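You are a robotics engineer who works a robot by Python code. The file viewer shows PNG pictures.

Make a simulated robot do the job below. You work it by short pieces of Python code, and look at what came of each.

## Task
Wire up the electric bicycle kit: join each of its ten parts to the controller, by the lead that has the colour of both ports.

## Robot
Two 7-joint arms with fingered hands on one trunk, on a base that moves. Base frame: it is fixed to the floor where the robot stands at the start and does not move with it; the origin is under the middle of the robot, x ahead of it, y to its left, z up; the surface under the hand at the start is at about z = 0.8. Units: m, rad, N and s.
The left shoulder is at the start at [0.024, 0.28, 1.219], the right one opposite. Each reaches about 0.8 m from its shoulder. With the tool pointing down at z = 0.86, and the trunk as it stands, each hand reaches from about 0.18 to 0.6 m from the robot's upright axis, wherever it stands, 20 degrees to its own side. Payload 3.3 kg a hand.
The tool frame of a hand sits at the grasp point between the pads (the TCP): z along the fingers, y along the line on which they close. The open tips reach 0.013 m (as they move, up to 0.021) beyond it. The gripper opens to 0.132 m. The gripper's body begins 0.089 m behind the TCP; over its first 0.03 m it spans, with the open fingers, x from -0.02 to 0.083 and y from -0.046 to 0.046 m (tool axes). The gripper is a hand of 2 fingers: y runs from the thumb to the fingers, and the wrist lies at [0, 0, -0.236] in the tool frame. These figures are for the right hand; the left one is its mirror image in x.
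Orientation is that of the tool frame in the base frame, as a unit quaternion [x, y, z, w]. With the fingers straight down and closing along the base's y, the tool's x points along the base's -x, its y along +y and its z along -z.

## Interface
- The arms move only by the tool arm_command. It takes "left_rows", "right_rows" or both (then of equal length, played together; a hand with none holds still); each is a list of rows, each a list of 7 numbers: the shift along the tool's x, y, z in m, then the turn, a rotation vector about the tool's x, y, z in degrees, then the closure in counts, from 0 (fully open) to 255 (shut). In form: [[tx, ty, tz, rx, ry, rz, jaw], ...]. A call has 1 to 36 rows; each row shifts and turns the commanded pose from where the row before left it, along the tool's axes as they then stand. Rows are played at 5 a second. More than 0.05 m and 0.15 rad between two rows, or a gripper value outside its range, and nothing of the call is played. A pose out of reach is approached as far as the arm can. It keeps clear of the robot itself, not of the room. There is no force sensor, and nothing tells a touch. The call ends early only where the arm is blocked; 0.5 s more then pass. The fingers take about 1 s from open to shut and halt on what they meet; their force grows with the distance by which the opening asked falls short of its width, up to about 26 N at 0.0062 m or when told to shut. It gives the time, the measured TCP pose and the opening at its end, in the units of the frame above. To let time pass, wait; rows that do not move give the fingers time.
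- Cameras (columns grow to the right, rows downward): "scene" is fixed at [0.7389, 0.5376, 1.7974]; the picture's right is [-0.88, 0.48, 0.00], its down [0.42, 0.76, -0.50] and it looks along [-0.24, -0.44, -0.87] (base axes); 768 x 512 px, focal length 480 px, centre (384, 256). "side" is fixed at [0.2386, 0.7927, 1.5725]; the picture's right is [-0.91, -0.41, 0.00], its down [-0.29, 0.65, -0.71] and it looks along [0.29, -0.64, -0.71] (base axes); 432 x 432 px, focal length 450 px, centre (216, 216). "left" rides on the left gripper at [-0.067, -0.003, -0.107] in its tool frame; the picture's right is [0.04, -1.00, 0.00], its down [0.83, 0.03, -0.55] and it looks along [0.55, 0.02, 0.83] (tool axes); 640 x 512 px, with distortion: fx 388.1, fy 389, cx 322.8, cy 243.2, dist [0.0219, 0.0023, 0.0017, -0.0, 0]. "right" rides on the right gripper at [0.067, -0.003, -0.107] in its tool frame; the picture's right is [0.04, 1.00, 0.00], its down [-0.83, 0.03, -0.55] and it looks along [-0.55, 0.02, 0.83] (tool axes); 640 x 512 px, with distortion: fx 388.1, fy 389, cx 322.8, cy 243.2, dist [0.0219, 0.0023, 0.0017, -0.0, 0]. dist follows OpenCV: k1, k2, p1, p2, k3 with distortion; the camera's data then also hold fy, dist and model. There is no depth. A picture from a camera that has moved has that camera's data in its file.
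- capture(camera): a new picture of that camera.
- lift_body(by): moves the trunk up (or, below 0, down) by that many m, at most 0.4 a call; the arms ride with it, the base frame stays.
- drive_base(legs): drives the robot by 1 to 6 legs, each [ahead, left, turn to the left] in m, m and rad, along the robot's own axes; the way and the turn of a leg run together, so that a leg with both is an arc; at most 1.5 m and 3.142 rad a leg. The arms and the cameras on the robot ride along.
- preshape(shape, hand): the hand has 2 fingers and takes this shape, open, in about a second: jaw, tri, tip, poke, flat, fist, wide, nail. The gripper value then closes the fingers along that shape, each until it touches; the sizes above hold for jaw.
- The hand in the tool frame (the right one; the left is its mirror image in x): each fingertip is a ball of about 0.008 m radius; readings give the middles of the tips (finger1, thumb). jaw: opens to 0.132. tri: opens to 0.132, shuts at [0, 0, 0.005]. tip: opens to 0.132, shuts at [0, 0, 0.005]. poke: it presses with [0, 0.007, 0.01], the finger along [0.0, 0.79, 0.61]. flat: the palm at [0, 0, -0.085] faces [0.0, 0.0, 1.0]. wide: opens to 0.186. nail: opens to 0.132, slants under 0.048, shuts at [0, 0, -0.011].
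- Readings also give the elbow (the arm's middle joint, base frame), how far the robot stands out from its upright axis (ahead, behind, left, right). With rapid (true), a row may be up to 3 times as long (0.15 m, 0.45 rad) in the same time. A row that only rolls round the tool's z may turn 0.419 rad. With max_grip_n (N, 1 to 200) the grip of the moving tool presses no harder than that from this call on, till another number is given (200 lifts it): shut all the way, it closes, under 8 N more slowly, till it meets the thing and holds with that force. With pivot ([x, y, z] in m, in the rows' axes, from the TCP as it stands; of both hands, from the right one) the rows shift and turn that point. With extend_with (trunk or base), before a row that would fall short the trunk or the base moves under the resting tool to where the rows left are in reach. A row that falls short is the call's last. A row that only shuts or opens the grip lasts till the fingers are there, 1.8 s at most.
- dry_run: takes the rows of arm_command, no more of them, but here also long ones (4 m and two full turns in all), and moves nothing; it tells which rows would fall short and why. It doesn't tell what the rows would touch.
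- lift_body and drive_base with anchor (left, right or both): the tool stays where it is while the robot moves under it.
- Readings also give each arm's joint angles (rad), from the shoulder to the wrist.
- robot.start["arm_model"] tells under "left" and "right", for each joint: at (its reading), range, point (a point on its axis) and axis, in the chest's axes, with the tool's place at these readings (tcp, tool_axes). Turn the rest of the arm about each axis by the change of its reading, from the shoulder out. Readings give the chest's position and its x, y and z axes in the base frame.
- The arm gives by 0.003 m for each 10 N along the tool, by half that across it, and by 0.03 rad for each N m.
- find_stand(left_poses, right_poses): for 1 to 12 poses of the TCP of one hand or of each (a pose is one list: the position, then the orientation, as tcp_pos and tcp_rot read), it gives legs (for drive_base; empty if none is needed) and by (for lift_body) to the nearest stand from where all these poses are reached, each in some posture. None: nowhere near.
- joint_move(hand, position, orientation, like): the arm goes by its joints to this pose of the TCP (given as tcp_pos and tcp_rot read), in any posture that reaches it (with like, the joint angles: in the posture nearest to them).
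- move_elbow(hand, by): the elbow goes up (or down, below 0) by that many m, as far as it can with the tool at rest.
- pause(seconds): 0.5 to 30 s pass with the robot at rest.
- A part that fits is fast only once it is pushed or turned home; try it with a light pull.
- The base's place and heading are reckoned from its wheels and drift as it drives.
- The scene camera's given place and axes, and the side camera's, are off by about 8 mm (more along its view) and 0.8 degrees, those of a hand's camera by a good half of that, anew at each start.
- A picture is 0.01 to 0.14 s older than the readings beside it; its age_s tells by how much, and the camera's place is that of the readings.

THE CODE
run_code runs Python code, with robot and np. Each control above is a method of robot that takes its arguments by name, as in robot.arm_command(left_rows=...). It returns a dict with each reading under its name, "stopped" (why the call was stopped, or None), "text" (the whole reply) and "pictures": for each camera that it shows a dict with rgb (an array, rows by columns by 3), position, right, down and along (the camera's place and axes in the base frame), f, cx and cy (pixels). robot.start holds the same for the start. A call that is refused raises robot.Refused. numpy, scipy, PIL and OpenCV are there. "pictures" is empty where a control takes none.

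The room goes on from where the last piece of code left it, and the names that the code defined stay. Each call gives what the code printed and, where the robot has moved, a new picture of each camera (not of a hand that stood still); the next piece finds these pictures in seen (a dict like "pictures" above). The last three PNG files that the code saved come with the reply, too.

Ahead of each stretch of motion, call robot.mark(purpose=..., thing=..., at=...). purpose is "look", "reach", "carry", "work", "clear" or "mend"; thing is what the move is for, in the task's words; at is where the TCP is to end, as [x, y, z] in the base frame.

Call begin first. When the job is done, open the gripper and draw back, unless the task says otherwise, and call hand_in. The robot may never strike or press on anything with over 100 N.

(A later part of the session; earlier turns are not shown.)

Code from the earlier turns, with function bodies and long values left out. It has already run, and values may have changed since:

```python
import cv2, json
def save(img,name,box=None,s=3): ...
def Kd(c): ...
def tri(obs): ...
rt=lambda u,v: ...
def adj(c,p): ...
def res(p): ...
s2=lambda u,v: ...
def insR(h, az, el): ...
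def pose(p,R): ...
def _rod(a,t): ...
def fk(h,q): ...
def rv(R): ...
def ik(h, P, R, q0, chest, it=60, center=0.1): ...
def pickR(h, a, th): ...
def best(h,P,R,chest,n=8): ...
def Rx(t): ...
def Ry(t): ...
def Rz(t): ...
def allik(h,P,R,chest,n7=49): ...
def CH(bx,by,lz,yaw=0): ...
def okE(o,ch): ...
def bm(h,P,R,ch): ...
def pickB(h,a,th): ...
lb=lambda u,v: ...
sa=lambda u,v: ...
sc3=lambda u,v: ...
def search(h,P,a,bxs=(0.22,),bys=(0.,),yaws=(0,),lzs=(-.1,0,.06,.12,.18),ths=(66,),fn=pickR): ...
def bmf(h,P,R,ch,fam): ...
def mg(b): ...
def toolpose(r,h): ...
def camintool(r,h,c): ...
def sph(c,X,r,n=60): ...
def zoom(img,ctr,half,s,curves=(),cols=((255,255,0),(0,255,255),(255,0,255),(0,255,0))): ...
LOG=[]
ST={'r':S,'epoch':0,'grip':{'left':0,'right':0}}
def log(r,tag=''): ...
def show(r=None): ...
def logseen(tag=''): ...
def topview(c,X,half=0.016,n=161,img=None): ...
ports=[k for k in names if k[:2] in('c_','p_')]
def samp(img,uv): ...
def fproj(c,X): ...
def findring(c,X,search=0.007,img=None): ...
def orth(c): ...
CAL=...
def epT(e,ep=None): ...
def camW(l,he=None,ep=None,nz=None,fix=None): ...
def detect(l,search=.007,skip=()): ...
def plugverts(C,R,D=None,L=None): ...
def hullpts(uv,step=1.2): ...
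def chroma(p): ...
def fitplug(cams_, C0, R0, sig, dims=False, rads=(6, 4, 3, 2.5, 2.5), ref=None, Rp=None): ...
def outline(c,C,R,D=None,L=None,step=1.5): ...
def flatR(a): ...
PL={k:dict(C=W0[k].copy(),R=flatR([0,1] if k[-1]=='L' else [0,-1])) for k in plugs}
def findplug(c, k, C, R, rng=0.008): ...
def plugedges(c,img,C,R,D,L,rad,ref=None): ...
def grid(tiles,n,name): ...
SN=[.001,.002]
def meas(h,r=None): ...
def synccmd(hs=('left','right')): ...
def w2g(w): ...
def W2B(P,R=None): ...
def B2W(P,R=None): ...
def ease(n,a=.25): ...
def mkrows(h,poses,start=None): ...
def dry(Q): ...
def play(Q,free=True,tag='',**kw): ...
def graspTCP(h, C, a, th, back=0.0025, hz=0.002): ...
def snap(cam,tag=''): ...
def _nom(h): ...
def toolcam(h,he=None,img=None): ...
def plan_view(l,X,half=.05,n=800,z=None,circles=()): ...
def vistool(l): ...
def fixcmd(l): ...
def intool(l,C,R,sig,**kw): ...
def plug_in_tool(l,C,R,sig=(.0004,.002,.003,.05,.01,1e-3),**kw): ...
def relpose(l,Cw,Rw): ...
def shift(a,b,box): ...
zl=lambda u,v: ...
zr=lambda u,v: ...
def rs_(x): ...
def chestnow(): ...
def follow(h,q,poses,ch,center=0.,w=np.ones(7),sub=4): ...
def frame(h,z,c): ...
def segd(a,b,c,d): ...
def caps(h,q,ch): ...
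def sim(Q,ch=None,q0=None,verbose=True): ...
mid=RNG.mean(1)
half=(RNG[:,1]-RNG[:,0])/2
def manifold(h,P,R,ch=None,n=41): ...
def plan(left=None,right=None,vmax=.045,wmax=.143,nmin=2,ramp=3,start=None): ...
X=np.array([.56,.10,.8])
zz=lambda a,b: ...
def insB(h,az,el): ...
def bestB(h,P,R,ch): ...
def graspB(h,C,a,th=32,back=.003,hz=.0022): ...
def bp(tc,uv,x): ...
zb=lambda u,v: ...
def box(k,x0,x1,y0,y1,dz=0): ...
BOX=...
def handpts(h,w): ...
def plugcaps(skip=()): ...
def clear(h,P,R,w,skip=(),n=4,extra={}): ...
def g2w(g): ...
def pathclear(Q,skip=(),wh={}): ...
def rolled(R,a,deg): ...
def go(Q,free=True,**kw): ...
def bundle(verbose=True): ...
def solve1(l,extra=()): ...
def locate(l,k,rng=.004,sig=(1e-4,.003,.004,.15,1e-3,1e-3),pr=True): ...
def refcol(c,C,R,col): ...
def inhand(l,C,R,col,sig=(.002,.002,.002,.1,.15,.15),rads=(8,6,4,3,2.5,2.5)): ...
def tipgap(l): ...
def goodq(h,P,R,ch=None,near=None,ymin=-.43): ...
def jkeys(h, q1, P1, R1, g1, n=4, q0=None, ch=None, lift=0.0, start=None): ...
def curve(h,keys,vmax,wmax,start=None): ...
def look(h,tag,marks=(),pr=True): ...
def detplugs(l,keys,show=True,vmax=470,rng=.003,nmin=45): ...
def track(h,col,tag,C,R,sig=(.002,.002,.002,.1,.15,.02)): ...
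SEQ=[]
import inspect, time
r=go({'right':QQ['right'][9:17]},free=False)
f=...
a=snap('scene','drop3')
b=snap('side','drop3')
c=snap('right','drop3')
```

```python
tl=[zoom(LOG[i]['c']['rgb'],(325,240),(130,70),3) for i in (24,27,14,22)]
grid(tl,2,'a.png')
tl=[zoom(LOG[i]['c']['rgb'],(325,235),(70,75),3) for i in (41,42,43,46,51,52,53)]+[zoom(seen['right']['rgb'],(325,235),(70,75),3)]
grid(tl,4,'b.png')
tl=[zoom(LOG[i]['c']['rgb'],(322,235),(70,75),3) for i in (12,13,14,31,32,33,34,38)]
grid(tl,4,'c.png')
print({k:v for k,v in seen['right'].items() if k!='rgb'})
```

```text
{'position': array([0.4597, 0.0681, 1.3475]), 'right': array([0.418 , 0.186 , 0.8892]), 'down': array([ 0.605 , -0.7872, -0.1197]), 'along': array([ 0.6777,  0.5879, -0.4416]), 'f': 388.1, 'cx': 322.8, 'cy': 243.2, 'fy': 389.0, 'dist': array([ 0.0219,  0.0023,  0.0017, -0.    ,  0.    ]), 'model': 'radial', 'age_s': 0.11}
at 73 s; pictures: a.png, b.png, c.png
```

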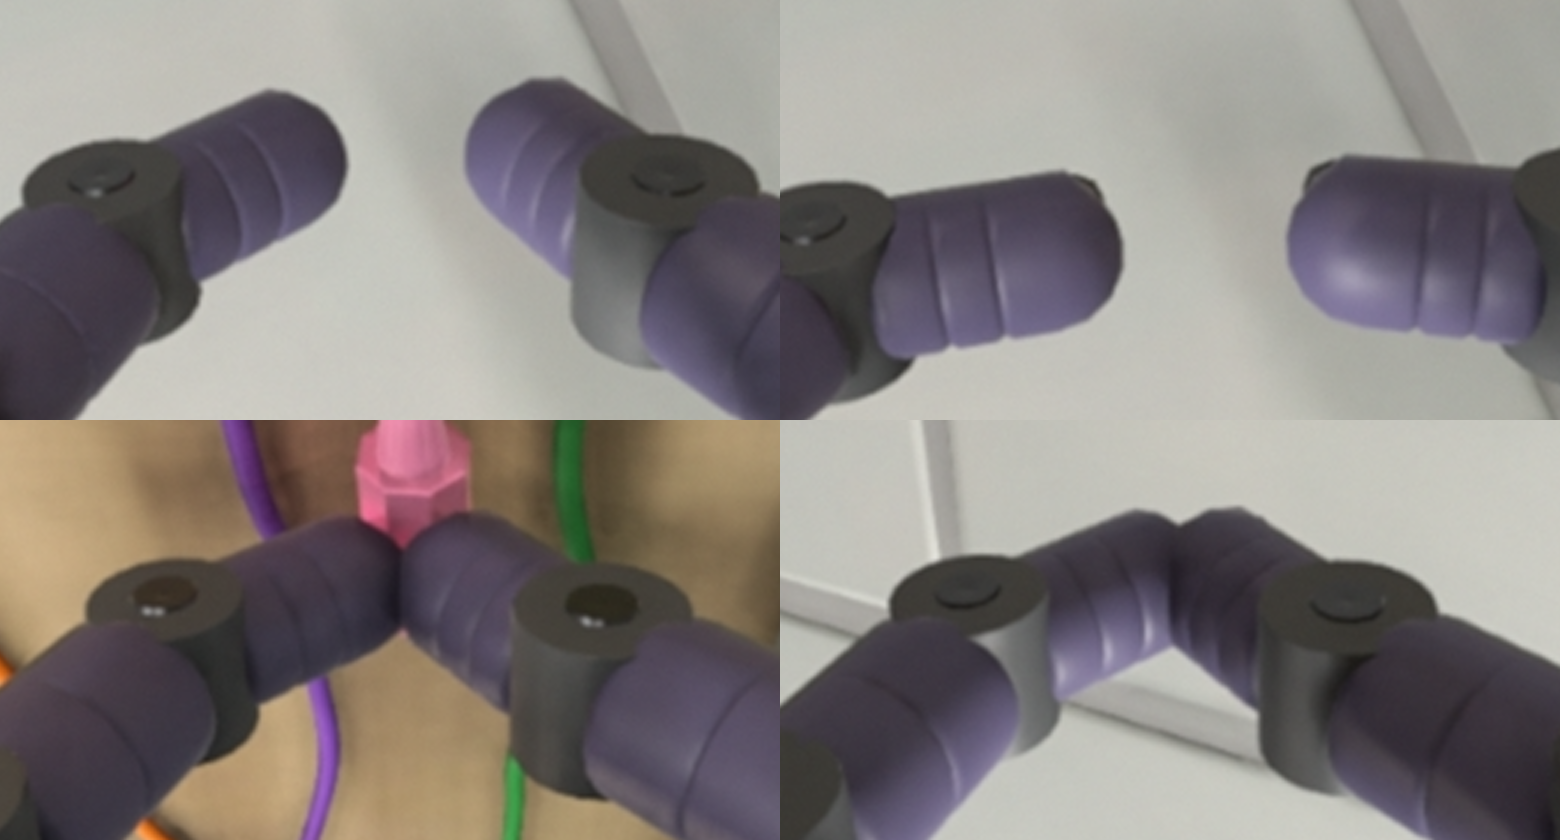

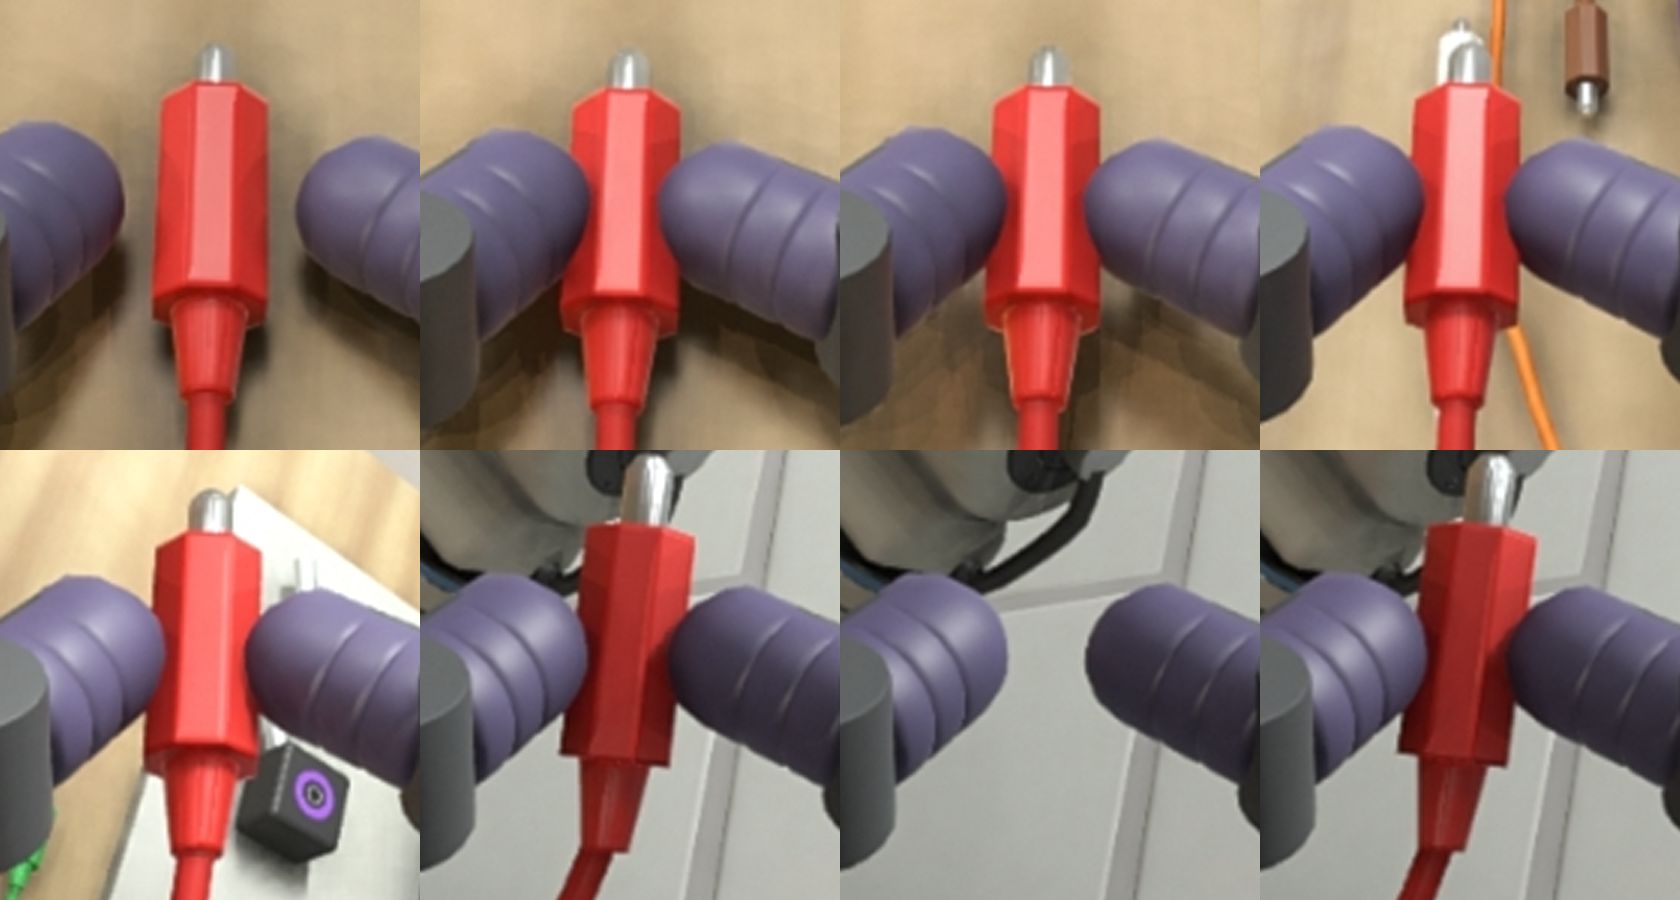

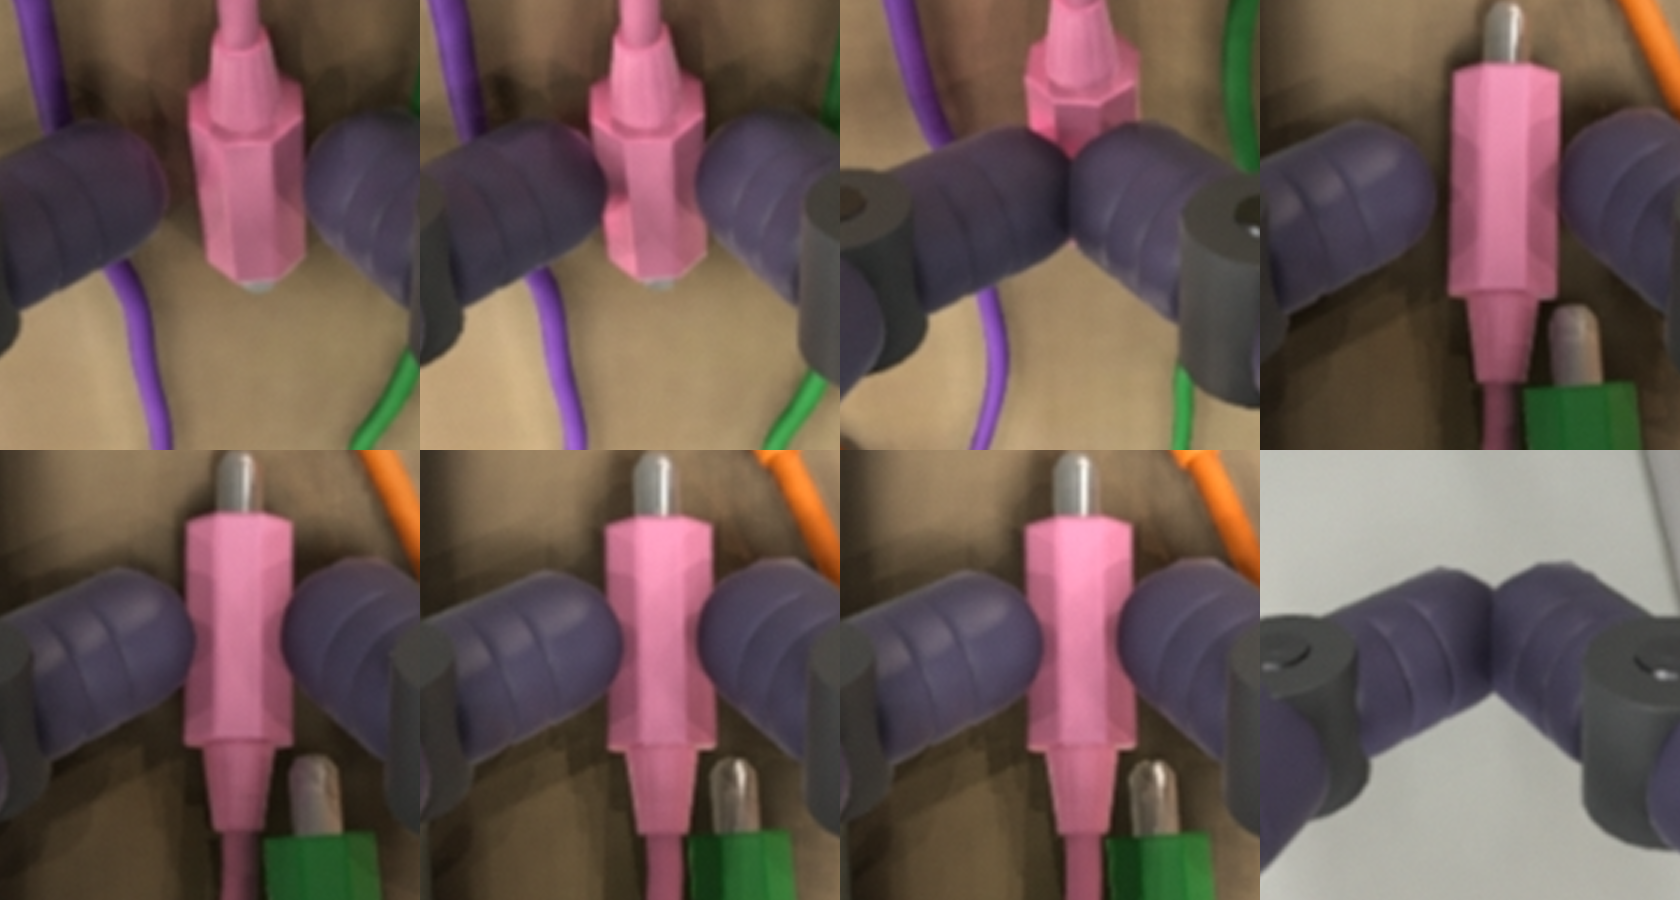

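```python
def discs(img,guess):
    out=[]
    g=img.astype(np.float32).mean(2)
    for (u,v) in guess:
        p=g[v-14:v+15,u-18:u+19]; p=cv2.resize(p,None,fx=4,fy=4,interpolation=cv2.INTER_CUBIC); b=cv2.GaussianBlur(p,(0,0),3)
        out.append(p)
    return out
def edges(img,v0,v1,u0=285,u1=365):
    # innermost purple pixel of each pad, subpixel
    im=cv2.resize(img[v0:v1,u0:u1].astype(np.float32),None,fx=8,fy=8,interpolation=cv2.INTER_CUBIC)
    pur=(im[...,2]-im[...,1])>8; pur&=(im[...,2]>im[...,0]+3)
    cols=pur.sum(0)>12; m=int((324-u0)*8)
    L=np.nonzero(cols[:m])[0].max(); Rr=m+np.nonzero(cols[m:])[0].min()
    return u0+L/8,u0+Rr/8
for i in (39,40,42,43,44,45,46,51,52,53,54,60):
    try:
        a,b=edges(LOG[i]['c']['rgb'],205,255); print(i,LOG[i]['tag'],LOG[i]['r']['right_width'],a,b,'gap mm %.2f'%((b-a)/388*130))
    except Exception as e: print(i,e)
tl=[zoom(LOG[i]['c']['rgb'],(330,270),(230,90),3.4) for i in (46,52,54)]
for t in tl:
    for x in range(0,t.shape[1],68): cv2.line(t,(x,0),(x,t.shape[0]),(255,255,0),1)
grid(tl,1,'a.png')
ov=np.dstack([LOG[46]['c']['rgb'].mean(2),LOG[54]['c']['rgb'].mean(2),LOG[54]['c']['rgb'].mean(2)]).astype(np.uint8)
save(ov,'b.png',(60,170,600,400),3)
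```

```text
39 hover red_L 0.0202 291.25 359.75 gap mm 22.95
40 at red_L 0.0183 292.75 356.5 gap mm 21.36
42 closed 0.0131 309.75 336.625 gap mm 9.00
43 up 1cm 0.0124 308.375 338.5 gap mm 10.09
44 z+0.04 0.0123 307.0 338.375 gap mm 10.51
45 z+0.09 0.012 307.25 339.5 gap mm 10.81
46 z+0.15 0.0119 307.25 339.375 gap mm 10.76
51 row9 0.0119 308.875 343.5 gap mm 11.60
52 row17 0.01 310.125 345.375 gap mm 11.81
53 rest0 0.01 311.375 339.5 gap mm 9.42
54 rest1 0.01 311.375 339.5 gap mm 9.42
60 drop3 0.01 311.375 339.625 gap mm 9.47
at 73 s; pictures: a.png, b.png
```

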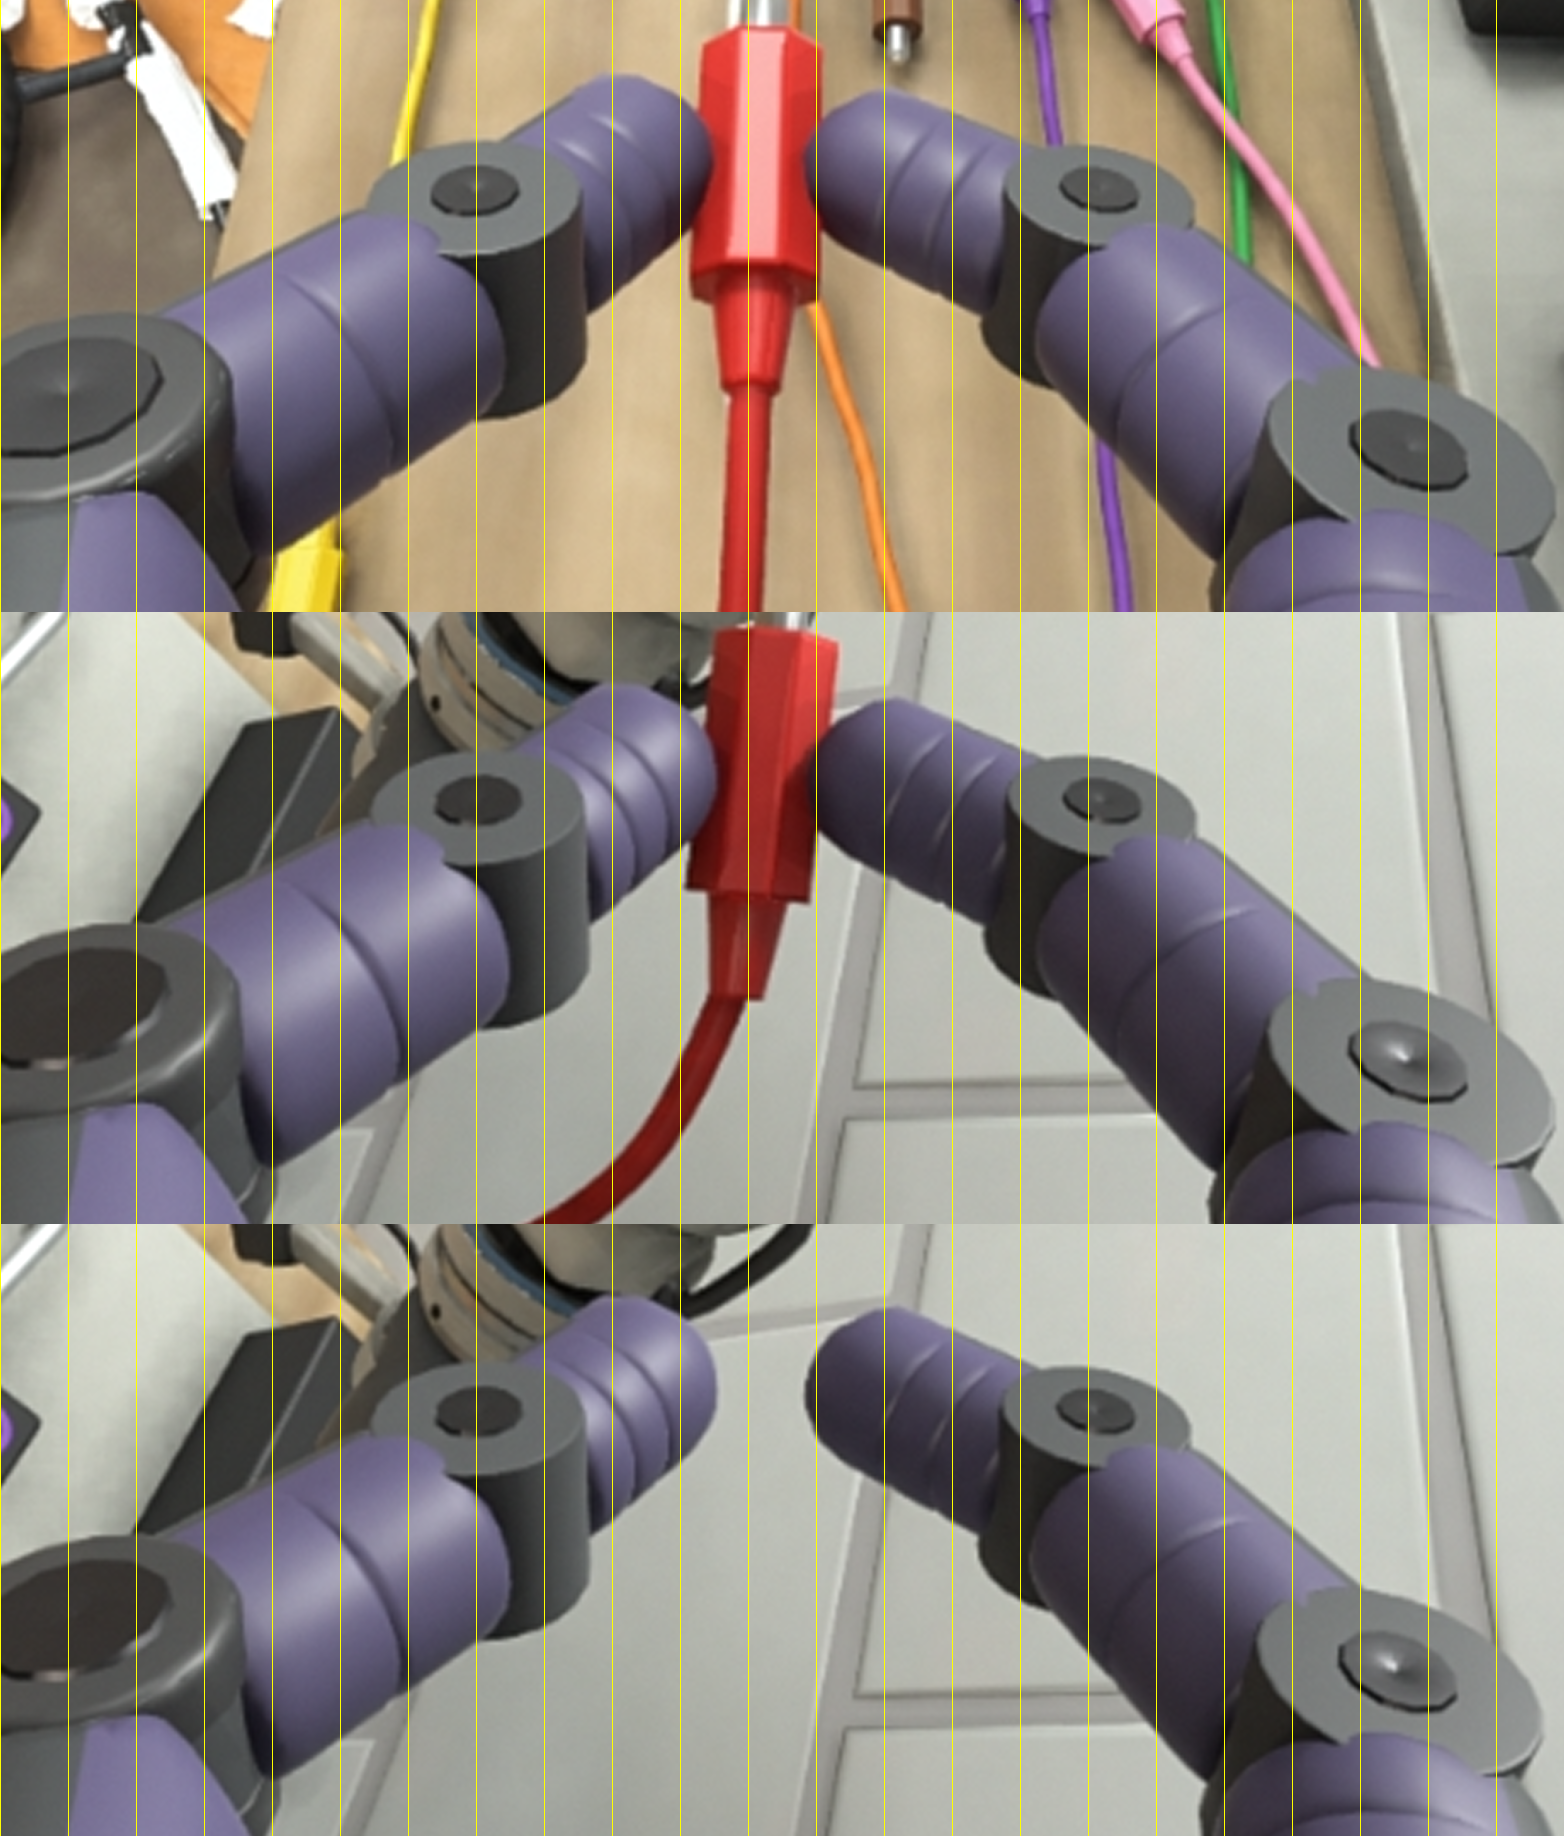

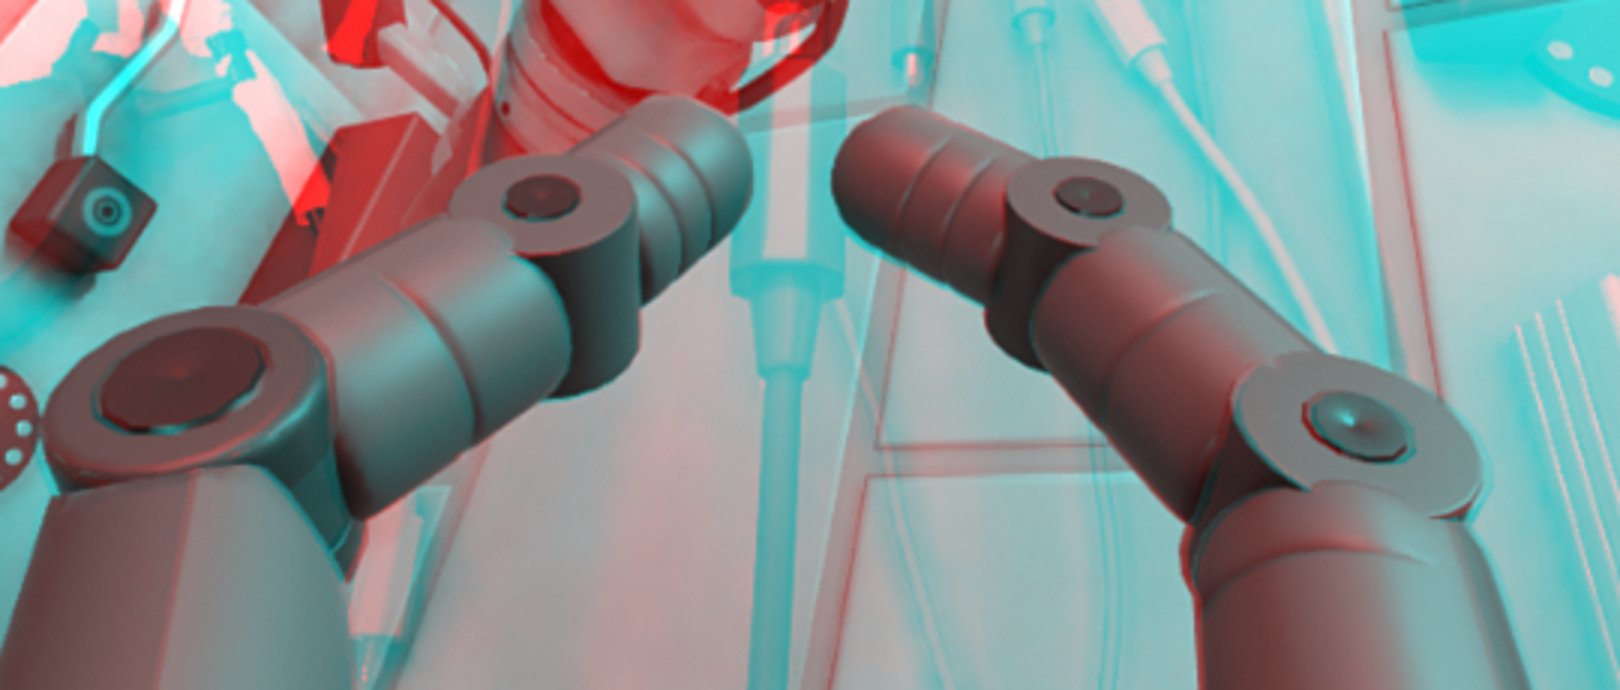

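```python
a=snap('scene','drop3'); b=snap('side','drop3')
grid([plan_view(a,(0.54,0.2),.16,800),plan_view(b,(0.54,0.2),.16,800)],2,'a.png')
print(robot.dry_run(right_rows=[[0,0,0,0,0,0,ST['grip']['right']]])['text'][:900])
```

```text
every row is in reach
right fingertips at the last pose, as now bent (base frame): [[0.548, 0.151, 1.299], [0.537, 0.146, 1.278]]
at 73 s; pictures: scene, side, a.png
```

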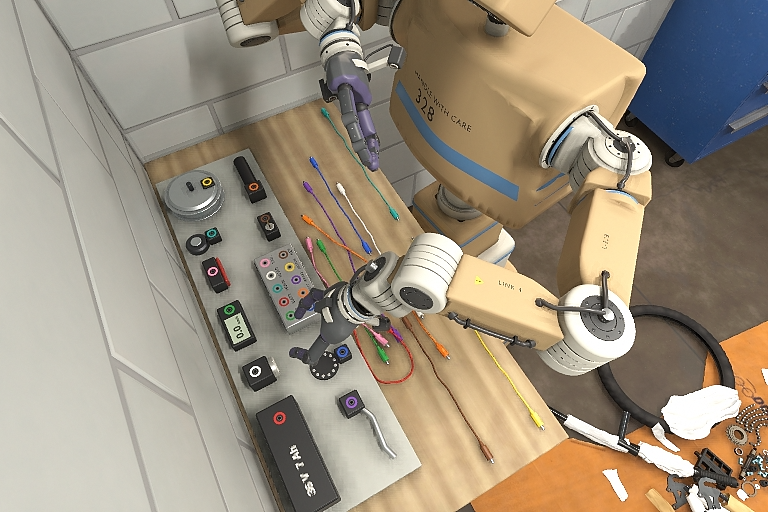

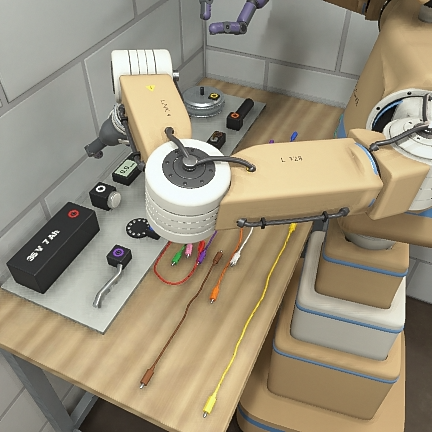

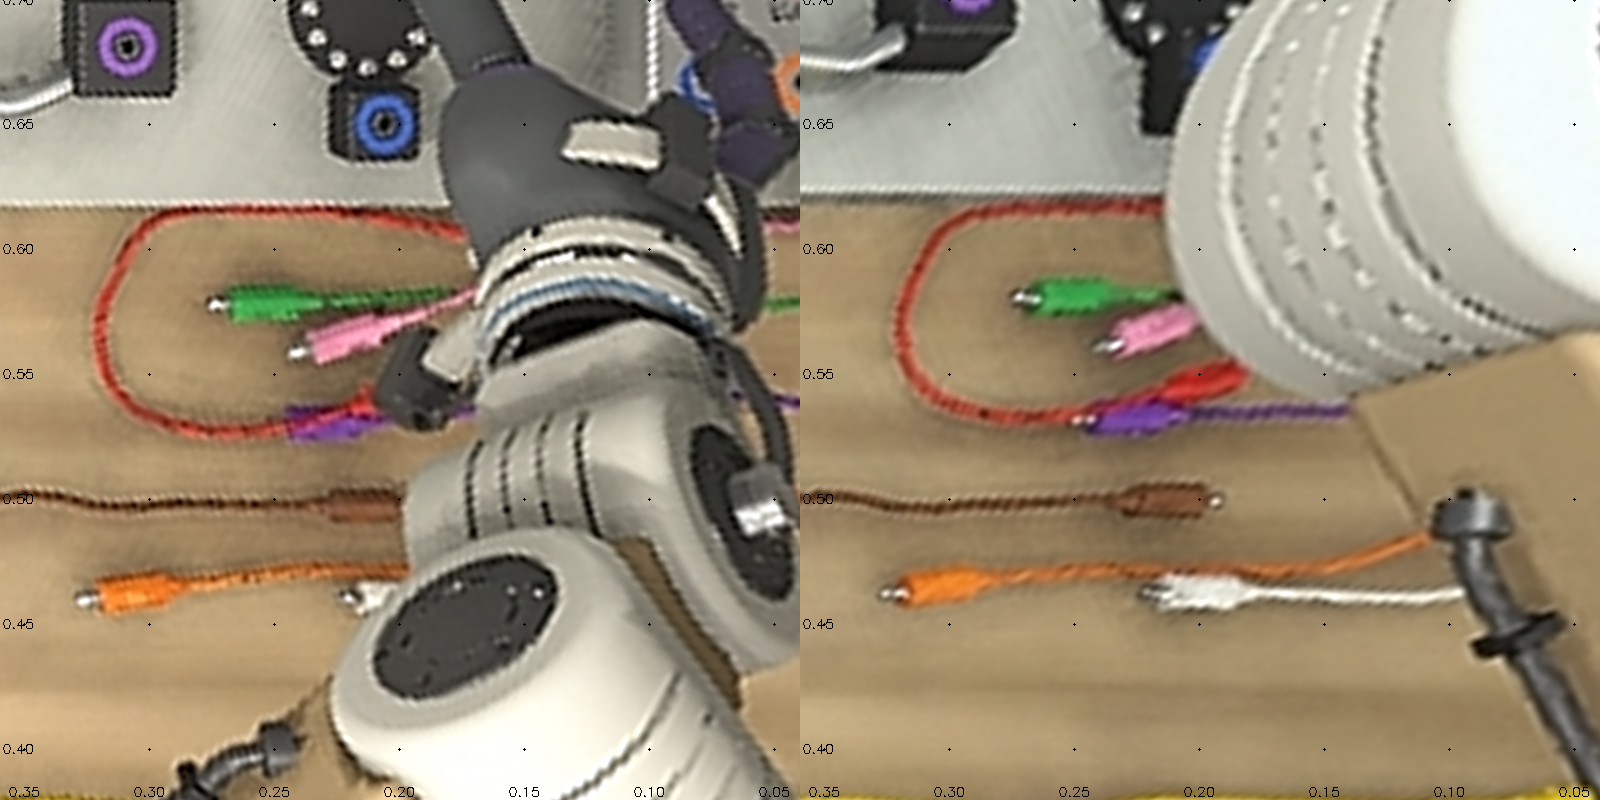

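```python
ch=chestnow()
def axis_tool(h,th=30): 
    s=1 if h=='right' else -1; return np.array([s*np.sin(np.radians(th)),0,np.cos(np.radians(th))])
def toolR(h,az,el,roll):
    # el above the horizon, roll 0 = camera on top; roll>0 turns the camera toward the robot (for an inward pointing tool)
    R=insR(h,az,-el); s=-1 if h=='right' else 1
    return R@_rod(np.array([0,0,1.]),s*np.radians(roll))
def bestq(h,P,R,ymin=-.43):
    o=okE(allik(h,P,R,ch,61),ch); o=o[(o[:,9]>ymin)&(o[:,10]>.88)]
    if not len(o): return None
    return o[np.argmax(o[:,7])]
P,R=graspB('left',PL['white_R']['C'],PL['white_R']['R'][:,2],28,back=.002,hz=.0014); manifold('left',P,R)
for az in(-80,-60,-40):
  for el in (15,30,45):
    s=''
    for roll in(0,30,60,90):
        R=toolR('left',az,el,roll); o=bestq('left',np.array([.58,0.,1.32]),R); a=R@axis_tool('left')
        s+=' | roll %d pin el %2.0f '%(roll,np.degrees(np.arcsin(a[2])))+('m %.2f q7 %5.2f ez %.2f'%(o[7],o[6],o[10]) if o is not None else 'none'.ljust(23))
    print(az,el,s)
print(np.round(toolR('left',-90,0,60),2))
```

```text
[[ 0.24 -0.26 -0.63  1.22 -1.   -0.54  1.5   0.15  0.29  0.2   0.95  1.77]
 [ 0.33 -0.18 -0.81  1.24 -0.92 -0.41  1.65  0.23  0.31  0.22  0.95  1.63]
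 [ 0.17 -0.35 -0.45  1.2  -1.06 -0.67  1.35  0.06  0.27  0.18  0.95  1.93]
 [ 0.43 -0.11 -1.    1.27 -0.81 -0.3   1.8   0.29  0.33  0.24  0.96  1.54]
 [ 0.54 -0.06 -1.19  1.3  -0.69 -0.21  1.95  0.34  0.35  0.26  0.97  1.5 ]
 [ 0.65 -0.03 -1.39  1.33 -0.56 -0.13  2.1   0.38  0.37  0.27  0.98  1.51]
 [ 0.77 -0.02 -1.58  1.35 -0.41 -0.08  2.25  0.39  0.39  0.27  1.    1.58]
 [ 0.88 -0.03 -1.76  1.36 -0.26 -0.04  2.4   0.38  0.41  0.27  1.02  1.71]
 [ 0.99 -0.06 -1.95  1.37 -0.11 -0.02  2.55  0.34  0.43  0.27  1.04  1.9 ]
 [ 1.09 -0.11 -2.13  1.37  0.05 -0.02  2.7   0.29  0.44  0.26  1.06  2.16]
 [ 1.19 -0.18 -2.3   1.36  0.21 -0.03  2.85  0.15  0.45  0.24  1.09  2.47]
 [ 1.27 -0.26 -2.47  1.35  0.36 -0.06  3.    0.    0.46  0.22  1.1   2.85]]
-80 15  | roll 0 pin el 45 m 0.20 q7  2.80 ez 1.06 | roll 30 pin el 40 m 0.55 q7  2.40 ez 1.08 | roll 60 pin el 28 m 0.54 q7  1.90 ez 1.09 | roll 90 pin el 13 m 0.54 q7  1.40 ez 1.10
-80 30  | roll 0 pin el 60 m 0.34 q7  2.60 ez 1.01 | roll 30 pin el 54 m 0.56 q7  2.20 ez 1.03 | roll 60 pin el 41 m 0.58 q7  2.10 ez 1.22 | roll 90 pin el 26 m 0.58 q7  1.60 ez 1.23
-80 45  | roll 0 pin el 75 m 0.42 q7  2.50 ez 0.99 | roll 30 pin el 67 m 0.66 q7  2.30 ez 1.07 | roll 60 pin el 52 m 0.68 q7  1.90 ez 1.12 | roll 90 pin el 38 m 0.66 q7  1.30 ez 1.09
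-60 15  | roll 0 pin el 45 m 0.10 q7  2.90 ez 1.04 | roll 30 pin el 40 m 0.25 q7  2.40 ez 1.04 | roll 60 pin el 28 m 0.24 q7  1.90 ez 1.06 | roll 90 pin el 13 m 0.24 q7  1.40 ez 1.07
-60 30  | roll 0 pin el 60 m 0.30 q7  2.70 ez 1.19 | roll 30 pin el 54 m 0.31 q7  2.20 ez 1.21 | roll 60 pin el 41 m 0.32 q7  1.70 ez 1.24 | roll 90 pin el 26 m 0.31 q7  1.20 ez 1.26
-60 45  | roll 0 pin el 75 m 0.48 q7  2.50 ez 1.11 | roll 30 pin el 67 m 0.49 q7  2.00 ez 1.12 | roll 60 pin el 52 m 0.47 q7  1.40 ez 1.07 | roll 90 pin el 38 m 0.47 q7  0.90 ez 1.09
-40 15  | roll 0 pin el 45 none                    | roll 30 pin el 40 none                    | roll 60 pin el 28 none                    | roll 90 pin el 13 none                   
-40 30  | roll 0 pin el 60 m 0.19 q7  1.90 ez 1.11 | roll 30 pin el 54 m 0.18 q7  1.30 ez 0.99 | roll 60 pin el 41 m 0.18 q7  0.80 ez 1.02 | roll 90 pin el 26 m 0.18 q7  0.30 ez 1.06
-40 45  | roll 0 pin el 75 m 0.38 q7  1.90 ez 1.04 | roll 30 pin el 67 m 0.39 q7  1.40 ez 1.06 | roll 60 pin el 52 m 0.37 q7  0.80 ez 1.01 | roll 90 pin el 38 m 0.38 q7  0.30 ez 1.02
[[ 0.87  0.5   0.  ]
 [ 0.    0.   -1.  ]
 [-0.5   0.87  0.  ]]
at 73 s; pictures: none, as the robot has not moved
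```

```python
for P in ([.5,0,.93],[.55,0,.93],[.6,0,.93]):
    for el in(45,57):
        s=''
        for az in(0,20,40,60,80):
            o=bestq('right',np.array(P),insB('right',az,el)); s+=' | az%d '%az+('m %.2f q7 %5.2f' %(o[7],o[6]) if o is not None else 'none'.ljust(15))
        print(P,el,s)
for k in ports:
    for h in('left','right'):
        if k[0]=='p' and (h=='left')!=(CAL['W'][k][1]>.1) and k!='p_green': continue
        s=''; sg=1 if h=='right' else -1
        for az in(-40,-20,0,20,40,60,80):
            P=CAL['W'][k]+[0,0,.017]; R=insB(h,sg*az,58); o=bestq(h,P,R); c=clear(h,P,R,.016,skip=('table',),n=1)[0]
            s+=' |%d '%(sg*az)+('%.2f' %(o[7]) if o is not None else 'none')+' %2.0f'%c[0]
        print(k.ljust(9),h[0],s)
```

```text
[0.5, 0, 0.93] 45  | az0 none            | az20 none            | az40 none            | az60 none            | az80 none           
[0.5, 0, 0.93] 57  | az0 none            | az20 none            | az40 none            | az60 none            | az80 m 0.16 q7  0.50
[0.55, 0, 0.93] 45  | az0 none            | az20 m 0.11 q7 -0.30 | az40 none            | az60 m 0.13 q7  0.50 | az80 m 0.30 q7 -0.10
[0.55, 0, 0.93] 57  | az0 none            | az20 none            | az40 m 0.12 q7  1.70 | az60 m 0.22 q7  0.90 | az80 m 0.34 q7  0.30
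[0.6, 0, 0.93] 45  | az0 none            | az20 m 0.25 q7 -0.50 | az40 m 0.25 q7 -1.90 | az60 m 0.31 q7  0.30 | az80 m 0.50 q7 -0.20
[0.6, 0, 0.93] 57  | az0 m 0.12 q7  2.30 | az20 m 0.21 q7  1.90 | az40 m 0.36 q7  1.30 | az60 m 0.42 q7  0.60 | az80 m 0.55 q7  0.10
c_brown   l  |40 none  3 |20 none  3 |0 0.03  3 |-20 0.14  3 |-40 0.27  3 |-60 0.30  3 |-80 0.21  3
c_brown   r  |-40 0.02  3 |-20 0.13  3 |0 0.27  3 |20 0.43  3 |40 0.63  3 |60 0.69  3 |80 0.69  3
c_yellow  l  |40 none  3 |20 0.01  3 |0 0.14  3 |-20 0.27  3 |-40 0.39  3 |-60 0.43  3 |-80 0.34  3
c_yellow  r  |-40 0.04  3 |-20 0.13  3 |0 0.26  3 |20 0.46  3 |40 0.59  3 |60 0.65  3 |80 0.69  3
c_purple  l  |40 none  3 |20 0.13  3 |0 0.23  3 |-20 0.37  3 |-40 0.51  3 |-60 0.54  3 |-80 0.46  3
c_purple  r  |-40 0.11  3 |-20 0.17  3 |0 0.28  3 |20 0.39  3 |40 0.59  3 |60 0.71  3 |80 0.68  3
c_orange  l  |40 0.10  3 |20 0.24  3 |0 0.30  3 |-20 0.46  3 |-40 0.60  3 |-60 0.63  3 |-80 0.56 -1
c_orange  r  |-40 none  3 |-20 0.13  3 |0 0.26  3 |20 0.31  3 |40 0.50  3 |60 0.62  3 |80 0.63  3
c_blue    l  |40 0.18  3 |20 0.28  3 |0 0.37  3 |-20 0.57  3 |-40 0.67  3 |-60 0.69  3 |-80 0.65 -2
c_blue    r  |-40 none  3 |-20 none  3 |0 0.15  3 |20 0.23  3 |40 0.41  3 |60 0.51  3 |80 0.52  3
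c_pink    l  |40 none  3 |20 none  3 |0 none  3 |-20 0.08  3 |-40 0.17  3 |-60 0.14  3 |-80 0.00  3
c_pink    r  |-40 0.12  3 |-20 0.21  3 |0 0.39  3 |20 0.49  3 |40 0.61  3 |60 0.71  3 |80 0.70  3
c_white   l  |40 none  3 |20 none  3 |0 0.08  3 |-20 0.21  3 |-40 0.31  3 |-60 0.29  3 |-80 0.14 -2
c_white   r  |-40 0.18  3 |-20 0.24  3 |0 0.36  3 |20 0.53  3 |40 0.65  3 |60 0.69  3 |80 0.69  3
c_teal    l  |40 none  3 |20 0.05  3 |0 0.18  3 |-20 0.33  3 |-40 0.43  3 |-60 0.42  3 |-80 0.27 -2
c_teal    r  |-40 0.04  3 |-20 0.21  3 |0 0.32  3 |20 0.42  3 |40 0.61  3 |60 0.69  3 |80 0.66  3
c_red     l  |40 none  3 |20 0.16  3 |0 0.27  2 |-20 0.44 -4 |-40 0.54 -18 |-60 0.53 -26 |-80 0.37 -21
c_red     r  |-40 none -16 |-20 0.09 -8 |0 0.22 -0 |20 0.35  3 |40 0.51  3 |60 0.59  3 |80 0.55  3
c_green   l  |40 0.12 -4 |20 0.26 -0 |0 0.36 -6 |-20 0.53 -12 |-40 0.64 -16 |-60 0.62 -24 |-80 0.47 -33
c_green   r  |-40 none -21 |-20 none -12 |0 0.11 -6 |20 0.25 -0 |40 0.39 -4 |60 0.46 -8 |80 0.41 -14
p_yellow  r  |-40 0.26  3 |-20 0.38  3 |0 0.39  4 |20 0.29  3 |40 0.26  3 |60 0.17 -0 |80 0.42 -4
p_orange  r  |-40 0.12  3 |-20 0.21  3 |0 0.30  3 |20 0.23  3 |40 0.17  3 |60 0.12  3 |80 0.15  3
p_brown   r  |-40 0.15  0 |-20 0.22 -9 |0 0.32 -9 |20 0.43 -2 |40 0.11  2 |60 0.12  3 |80 0.17  3
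p_teal    r  |-40 0.37  3 |-20 0.48  3 |0 0.58  3 |20 0.70  3 |40 0.70  3 |60 0.68  3 |80 0.63  3
p_pink    r  |-40 0.22  3 |-20 0.40  3 |0 0.52  3 |20 0.64  3 |40 0.71  3 |60 0.69  3 |80 0.30  3
p_green   l  |40 none  3 |20 none  3 |0 none  3 |-20 none  3 |-40 none -22 |-60 none -37 |-80 none -0
p_green   r  |-40 none -18 |-20 none  3 |0 0.23  3 |20 0.37  3 |40 0.43  3 |60 0.37  3 |80 none  3
p_white   l  |40 0.07  2 |20 0.18  2 |0 0.35  2 |-20 0.51  2 |-40 0.58  2 |-60 0.53  2 |-80 0.26  2
p_red     l  |40 0.37  3 |20 0.53  3 |0 0.64  3 |-20 0.67  3 |-40 0.45  3 |-60 none  3 |-80 none  3
p_blue    l  |40 0.22  3 |20 0.31  3 |0 0.45  4 |-20 0.67  3 |-40 0.75  3 |-60 0.73  3 |-80 0.64  3
p_purple  l  |40 0.33  3 |20 0.46  3 |0 0.61  3 |-20 0.66  3 |-40 0.69  3 |-60 0.63  3 |-80 0.56  3
at 73 s; pictures: none, as the robot has not moved
```

```python
print({k:np.round(v,4).tolist() for k,v in CAL['W'].items()})
w=CAL['W']['p_white']; BOX['head']=(w[0]-.04,w[0]+.024,w[1]-.024,w[1]+.024,w[2]+.001)
PL['red_L']['C']=np.array([.547,.193,CAL['zp']]); PL['red_L']['R']=flatR(np.array([.3,-.95,0])) if 'flatR' in globals() else None
PL['red_R']['C']=np.array([.59,.08,CAL['zp']])
print(PL['red_L']['R'])
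synccmd()
k='white_R'; Pg,Rg=graspB('left',PL[k]['C'],PL[k]['R'][:,2],28,back=.0035,hz=.0014); Ph=Pg+[0,0,.028]
q1=goodq('left',Ph,Rg); print(np.round(q1,2))
KL=jkeys('left',q1,Ph+[0,.01,.03],Rg,w2g(.02),n=4,lift=.03)+[(Ph,Rg,w2g(.02))]
Pw=np.array([.66,-.2,1.02]); Rw=insB('right',60,57); q2=goodq('right',Pw,Rw); print(np.round(q2,2))
KR=jkeys('right',q2,Pw,Rw,w2g(.03),n=4)
for K in(KL,KR): print([np.round(x[0],3).tolist() for x in K])
Q=plan(left=KL,right=KR); sim(Q); pathclear(Q,skip=(k,))
```

```text
{'c_brown': [0.6705, -0.0446, 0.8518], 'c_yellow': [0.6706, -0.0086, 0.8518], 'c_purple': [0.6706, 0.0274, 0.8518], 'c_orange': [0.6706, 0.0635, 0.8518], 'c_blue': [0.6706, 0.0994, 0.8518], 'c_pink': [0.7146, -0.0445, 0.8518], 'c_white': [0.7147, -0.0084, 0.8518], 'c_teal': [0.7146, 0.0274, 0.8518], 'c_red': [0.7146, 0.0634, 0.8518], 'c_green': [0.7146, 0.0995, 0.8518], 'p_yellow': [0.7535, -0.3179, 0.862], 'p_orange': [0.6585, -0.2579, 0.8518], 'p_brown': [0.6684, -0.1627, 0.844], 'p_teal': [0.7936, -0.1879, 0.8378], 'p_pink': [0.8239, -0.0827, 0.8476], 'p_green': [0.8236, 0.0184, 0.8399], 'p_white': [0.761, 0.1188, 0.935], 'p_red': [0.8139, 0.2876, 0.8765], 'p_blue': [0.6536, 0.2178, 0.8378], 'p_purple': [0.6836, 0.3182, 0.8421]}
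[[ 0.         -0.95358267  0.30113137]
 [ 0.         -0.30113137 -0.95358267]
 [ 1.          0.          0.        ]]
[ 0.61 -0.02 -1.26  1.42 -0.68 -0.24  2.1 ]
[ 2.39 -0.15  2.41  2.07  1.15  0.12  0.6 ]
[[0.682, 0.118, 0.973], [0.62, 0.015, 0.912], [0.542, -0.085, 0.864], [0.461, -0.168, 0.868], [0.461, -0.178, 0.838]]
[[0.294, -0.115, 1.703], [0.253, -0.636, 1.574], [0.535, -0.673, 1.142], [0.66, -0.2, 1.02]]
left rows 53 err 0.0000 margin 0.35 (row 0 q5) end [0.64, -0.02, -1.31, 1.43, -0.64, -0.22, 2.14] elbow y 0.27..0.46 zmin 0.98
right rows 53 err 0.0000 margin 0.17 (row 41 q5) end [2.31, -0.21, 2.3, 2.05, 1.29, 0.09, 0.63] elbow y -0.38..-0.20 zmin 1.24
arm gap min 0.108 at row 0, end 0.169
left least clearance ((27.6, 'table', 'fball'), 52) end (27.6, 'table', 'fball')
right least clearance ((146.1, 'key', 'fnail'), 52) end (146.1, 'key', 'fnail')
at 73 s; pictures: none, as the robot has not moved
```

```python
X0=np.array([.823,.178,.857]); obs=[]
l57=LOG[57]; detect(l57,skip=('p_white',)); print(list(l57['rings']), solve1(l57))
for l in (l57,a,b):
    c=camW(l); fr=findring(c,X0,.006); print(l['cam'],None if fr is None else (np.round(fr['X'],4),fr['n'],round(fr['scale'],3)))
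    if fr: obs.append((c,fr['uv']))
X,e=tri(obs); print(X,e)
print([ (i,l['cam']) for i,l in enumerate(LOG) if 'p_white' in l.get('rings',{})])
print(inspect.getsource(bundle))
```

```text
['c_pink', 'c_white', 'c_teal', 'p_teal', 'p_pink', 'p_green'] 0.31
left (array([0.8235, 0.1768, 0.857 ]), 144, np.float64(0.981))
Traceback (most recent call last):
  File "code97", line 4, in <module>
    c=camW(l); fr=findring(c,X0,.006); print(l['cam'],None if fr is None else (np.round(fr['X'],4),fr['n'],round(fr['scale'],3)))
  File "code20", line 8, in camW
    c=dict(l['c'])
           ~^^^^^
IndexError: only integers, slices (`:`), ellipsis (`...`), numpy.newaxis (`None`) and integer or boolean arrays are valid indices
at 73 s; pictures: none, as the robot has not moved
```

```python
obs=[]
for l in (l57,snap('scene','w'),snap('side','w')):
    c=camW(l); fr=findring(c,X0,.006); print(l['cam'],None if fr is None else (np.round(fr['X'],4),fr['n'],round(fr['scale'],3)))
    if fr: obs.append((c,fr['uv']))
X,e=tri(obs); print(X,e)
print([ (i,l['cam']) for i,l in enumerate(LOG) if 'p_white' in l.get('rings',{})])
print(CAL['he'],CAL['fix'],SN)
```

```text
left (array([0.8235, 0.1768, 0.857 ]), 144, np.float64(0.981))
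scene (array([0.8229, 0.1773, 0.857 ]), 82, np.float64(0.986))
side (array([0.8235, 0.1769, 0.857 ]), 78, np.float64(0.992))
[0.82289398 0.17735381 0.8576232 ] [array([ 0.3, -0.2]), array([-0.1, -0.1]), array([ 0.1, -0. ])]
[(5, 'right'), (15, 'right')]
{'left': array([-0.00251587, -0.00089331, -0.00285816, -0.01113859, -0.00274077,  0.00189505]), 'right': array([ 0.00066837, -0.00226727,  0.00224928, -0.00865592, -0.00685533, -0.00626175])} {'scene': array([-0.00345198, -0.00005758, -0.00898287,  0.00229868,  0.00226788, -0.00430492]), 'side': array([-0.0027298 ,  0.00290958, -0.00069879,  0.00005727, -0.00107083,  0.00491449])} [0.001, 0.002]
at 73 s; pictures: none, as the robot has not moved
```

```python
for i in(5,15): LOG[i]['rings'].pop('p_white')
CAL['W']['p_white']=X; PL['red_L']['moved']=PL['red_R']['moved']=True
for l in (l57,LOG[-2],LOG[-1]): detect(l,.003); print(l['cam'],len(l['rings']))
bundle()
print({k:np.round(v,4).tolist() for k,v in CAL['W'].items() if k[0]=='p'})
w=CAL['W']['p_white']; BOX['head']=(w[0]-.04,w[0]+.024,w[1]-.024,w[1]+.024,w[2]+.001)
def goodq(h,P,R,ch=None,near=None,ymin=-.43):
    ch=ch or chestnow(); o=okE(allik(h,P,R,ch,81),ch); o=o[(o[:,9]>ymin)&(o[:,2]<1.2)&(o[:,2]>-2.3)]
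    if not len(o): return None
    cost=(((o[:,:7]-mid)/half)**2).sum(1)+5*np.maximum(0,.3-o[:,7])
    if near is not None: cost=cost+.3*((o[:,:7]-near)**2).sum(1)
    return o[np.argmin(cost)][:7]
manifold('right',Pw,Rw)
```

```text
left 7
scene 18
side 3
rms 0.29 max 1.5 zp 0.8065 c_pink [ 0.7148 -0.0445  0.8519] he {'left': [-2.5, -0.9, -3.1, -11.3, -3.0, 2.1], 'right': [0.7, -2.4, 2.3, -8.7, -7.1, -5.8]} nz rms [0.66 0.6  0.81 0.6  0.72 0.7 ]
{'p_yellow': [0.7535, -0.3179, 0.862], 'p_orange': [0.6585, -0.2578, 0.8519], 'p_brown': [0.6685, -0.1626, 0.8442], 'p_teal': [0.7938, -0.1879, 0.8378], 'p_pink': [0.8237, -0.0827, 0.848], 'p_green': [0.8237, 0.0184, 0.8401], 'p_white': [0.823, 0.177, 0.8579], 'p_red': [0.8139, 0.2877, 0.8769], 'p_blue': [0.6538, 0.2179, 0.838], 'p_purple': [0.6838, 0.3181, 0.8424]}
[[ 2.13  1.1  -2.01  2.08 -0.9   0.17  0.15  0.43  0.45 -0.5   1.29  1.79]
 [-1.01  2.04  1.13  2.08 -0.9   0.17  0.15  0.14  0.45 -0.5   1.29  2.3 ]
 [-0.52  2.41  0.24  2.11 -0.22  0.24  0.3   0.16  0.44 -0.44  1.39  1.79]
 [ 2.39 -0.15  2.41  2.07  1.15  0.12  0.6   0.15  0.49 -0.22  1.41  3.16]]
at 73 s; pictures: none, as the robot has not moved
```

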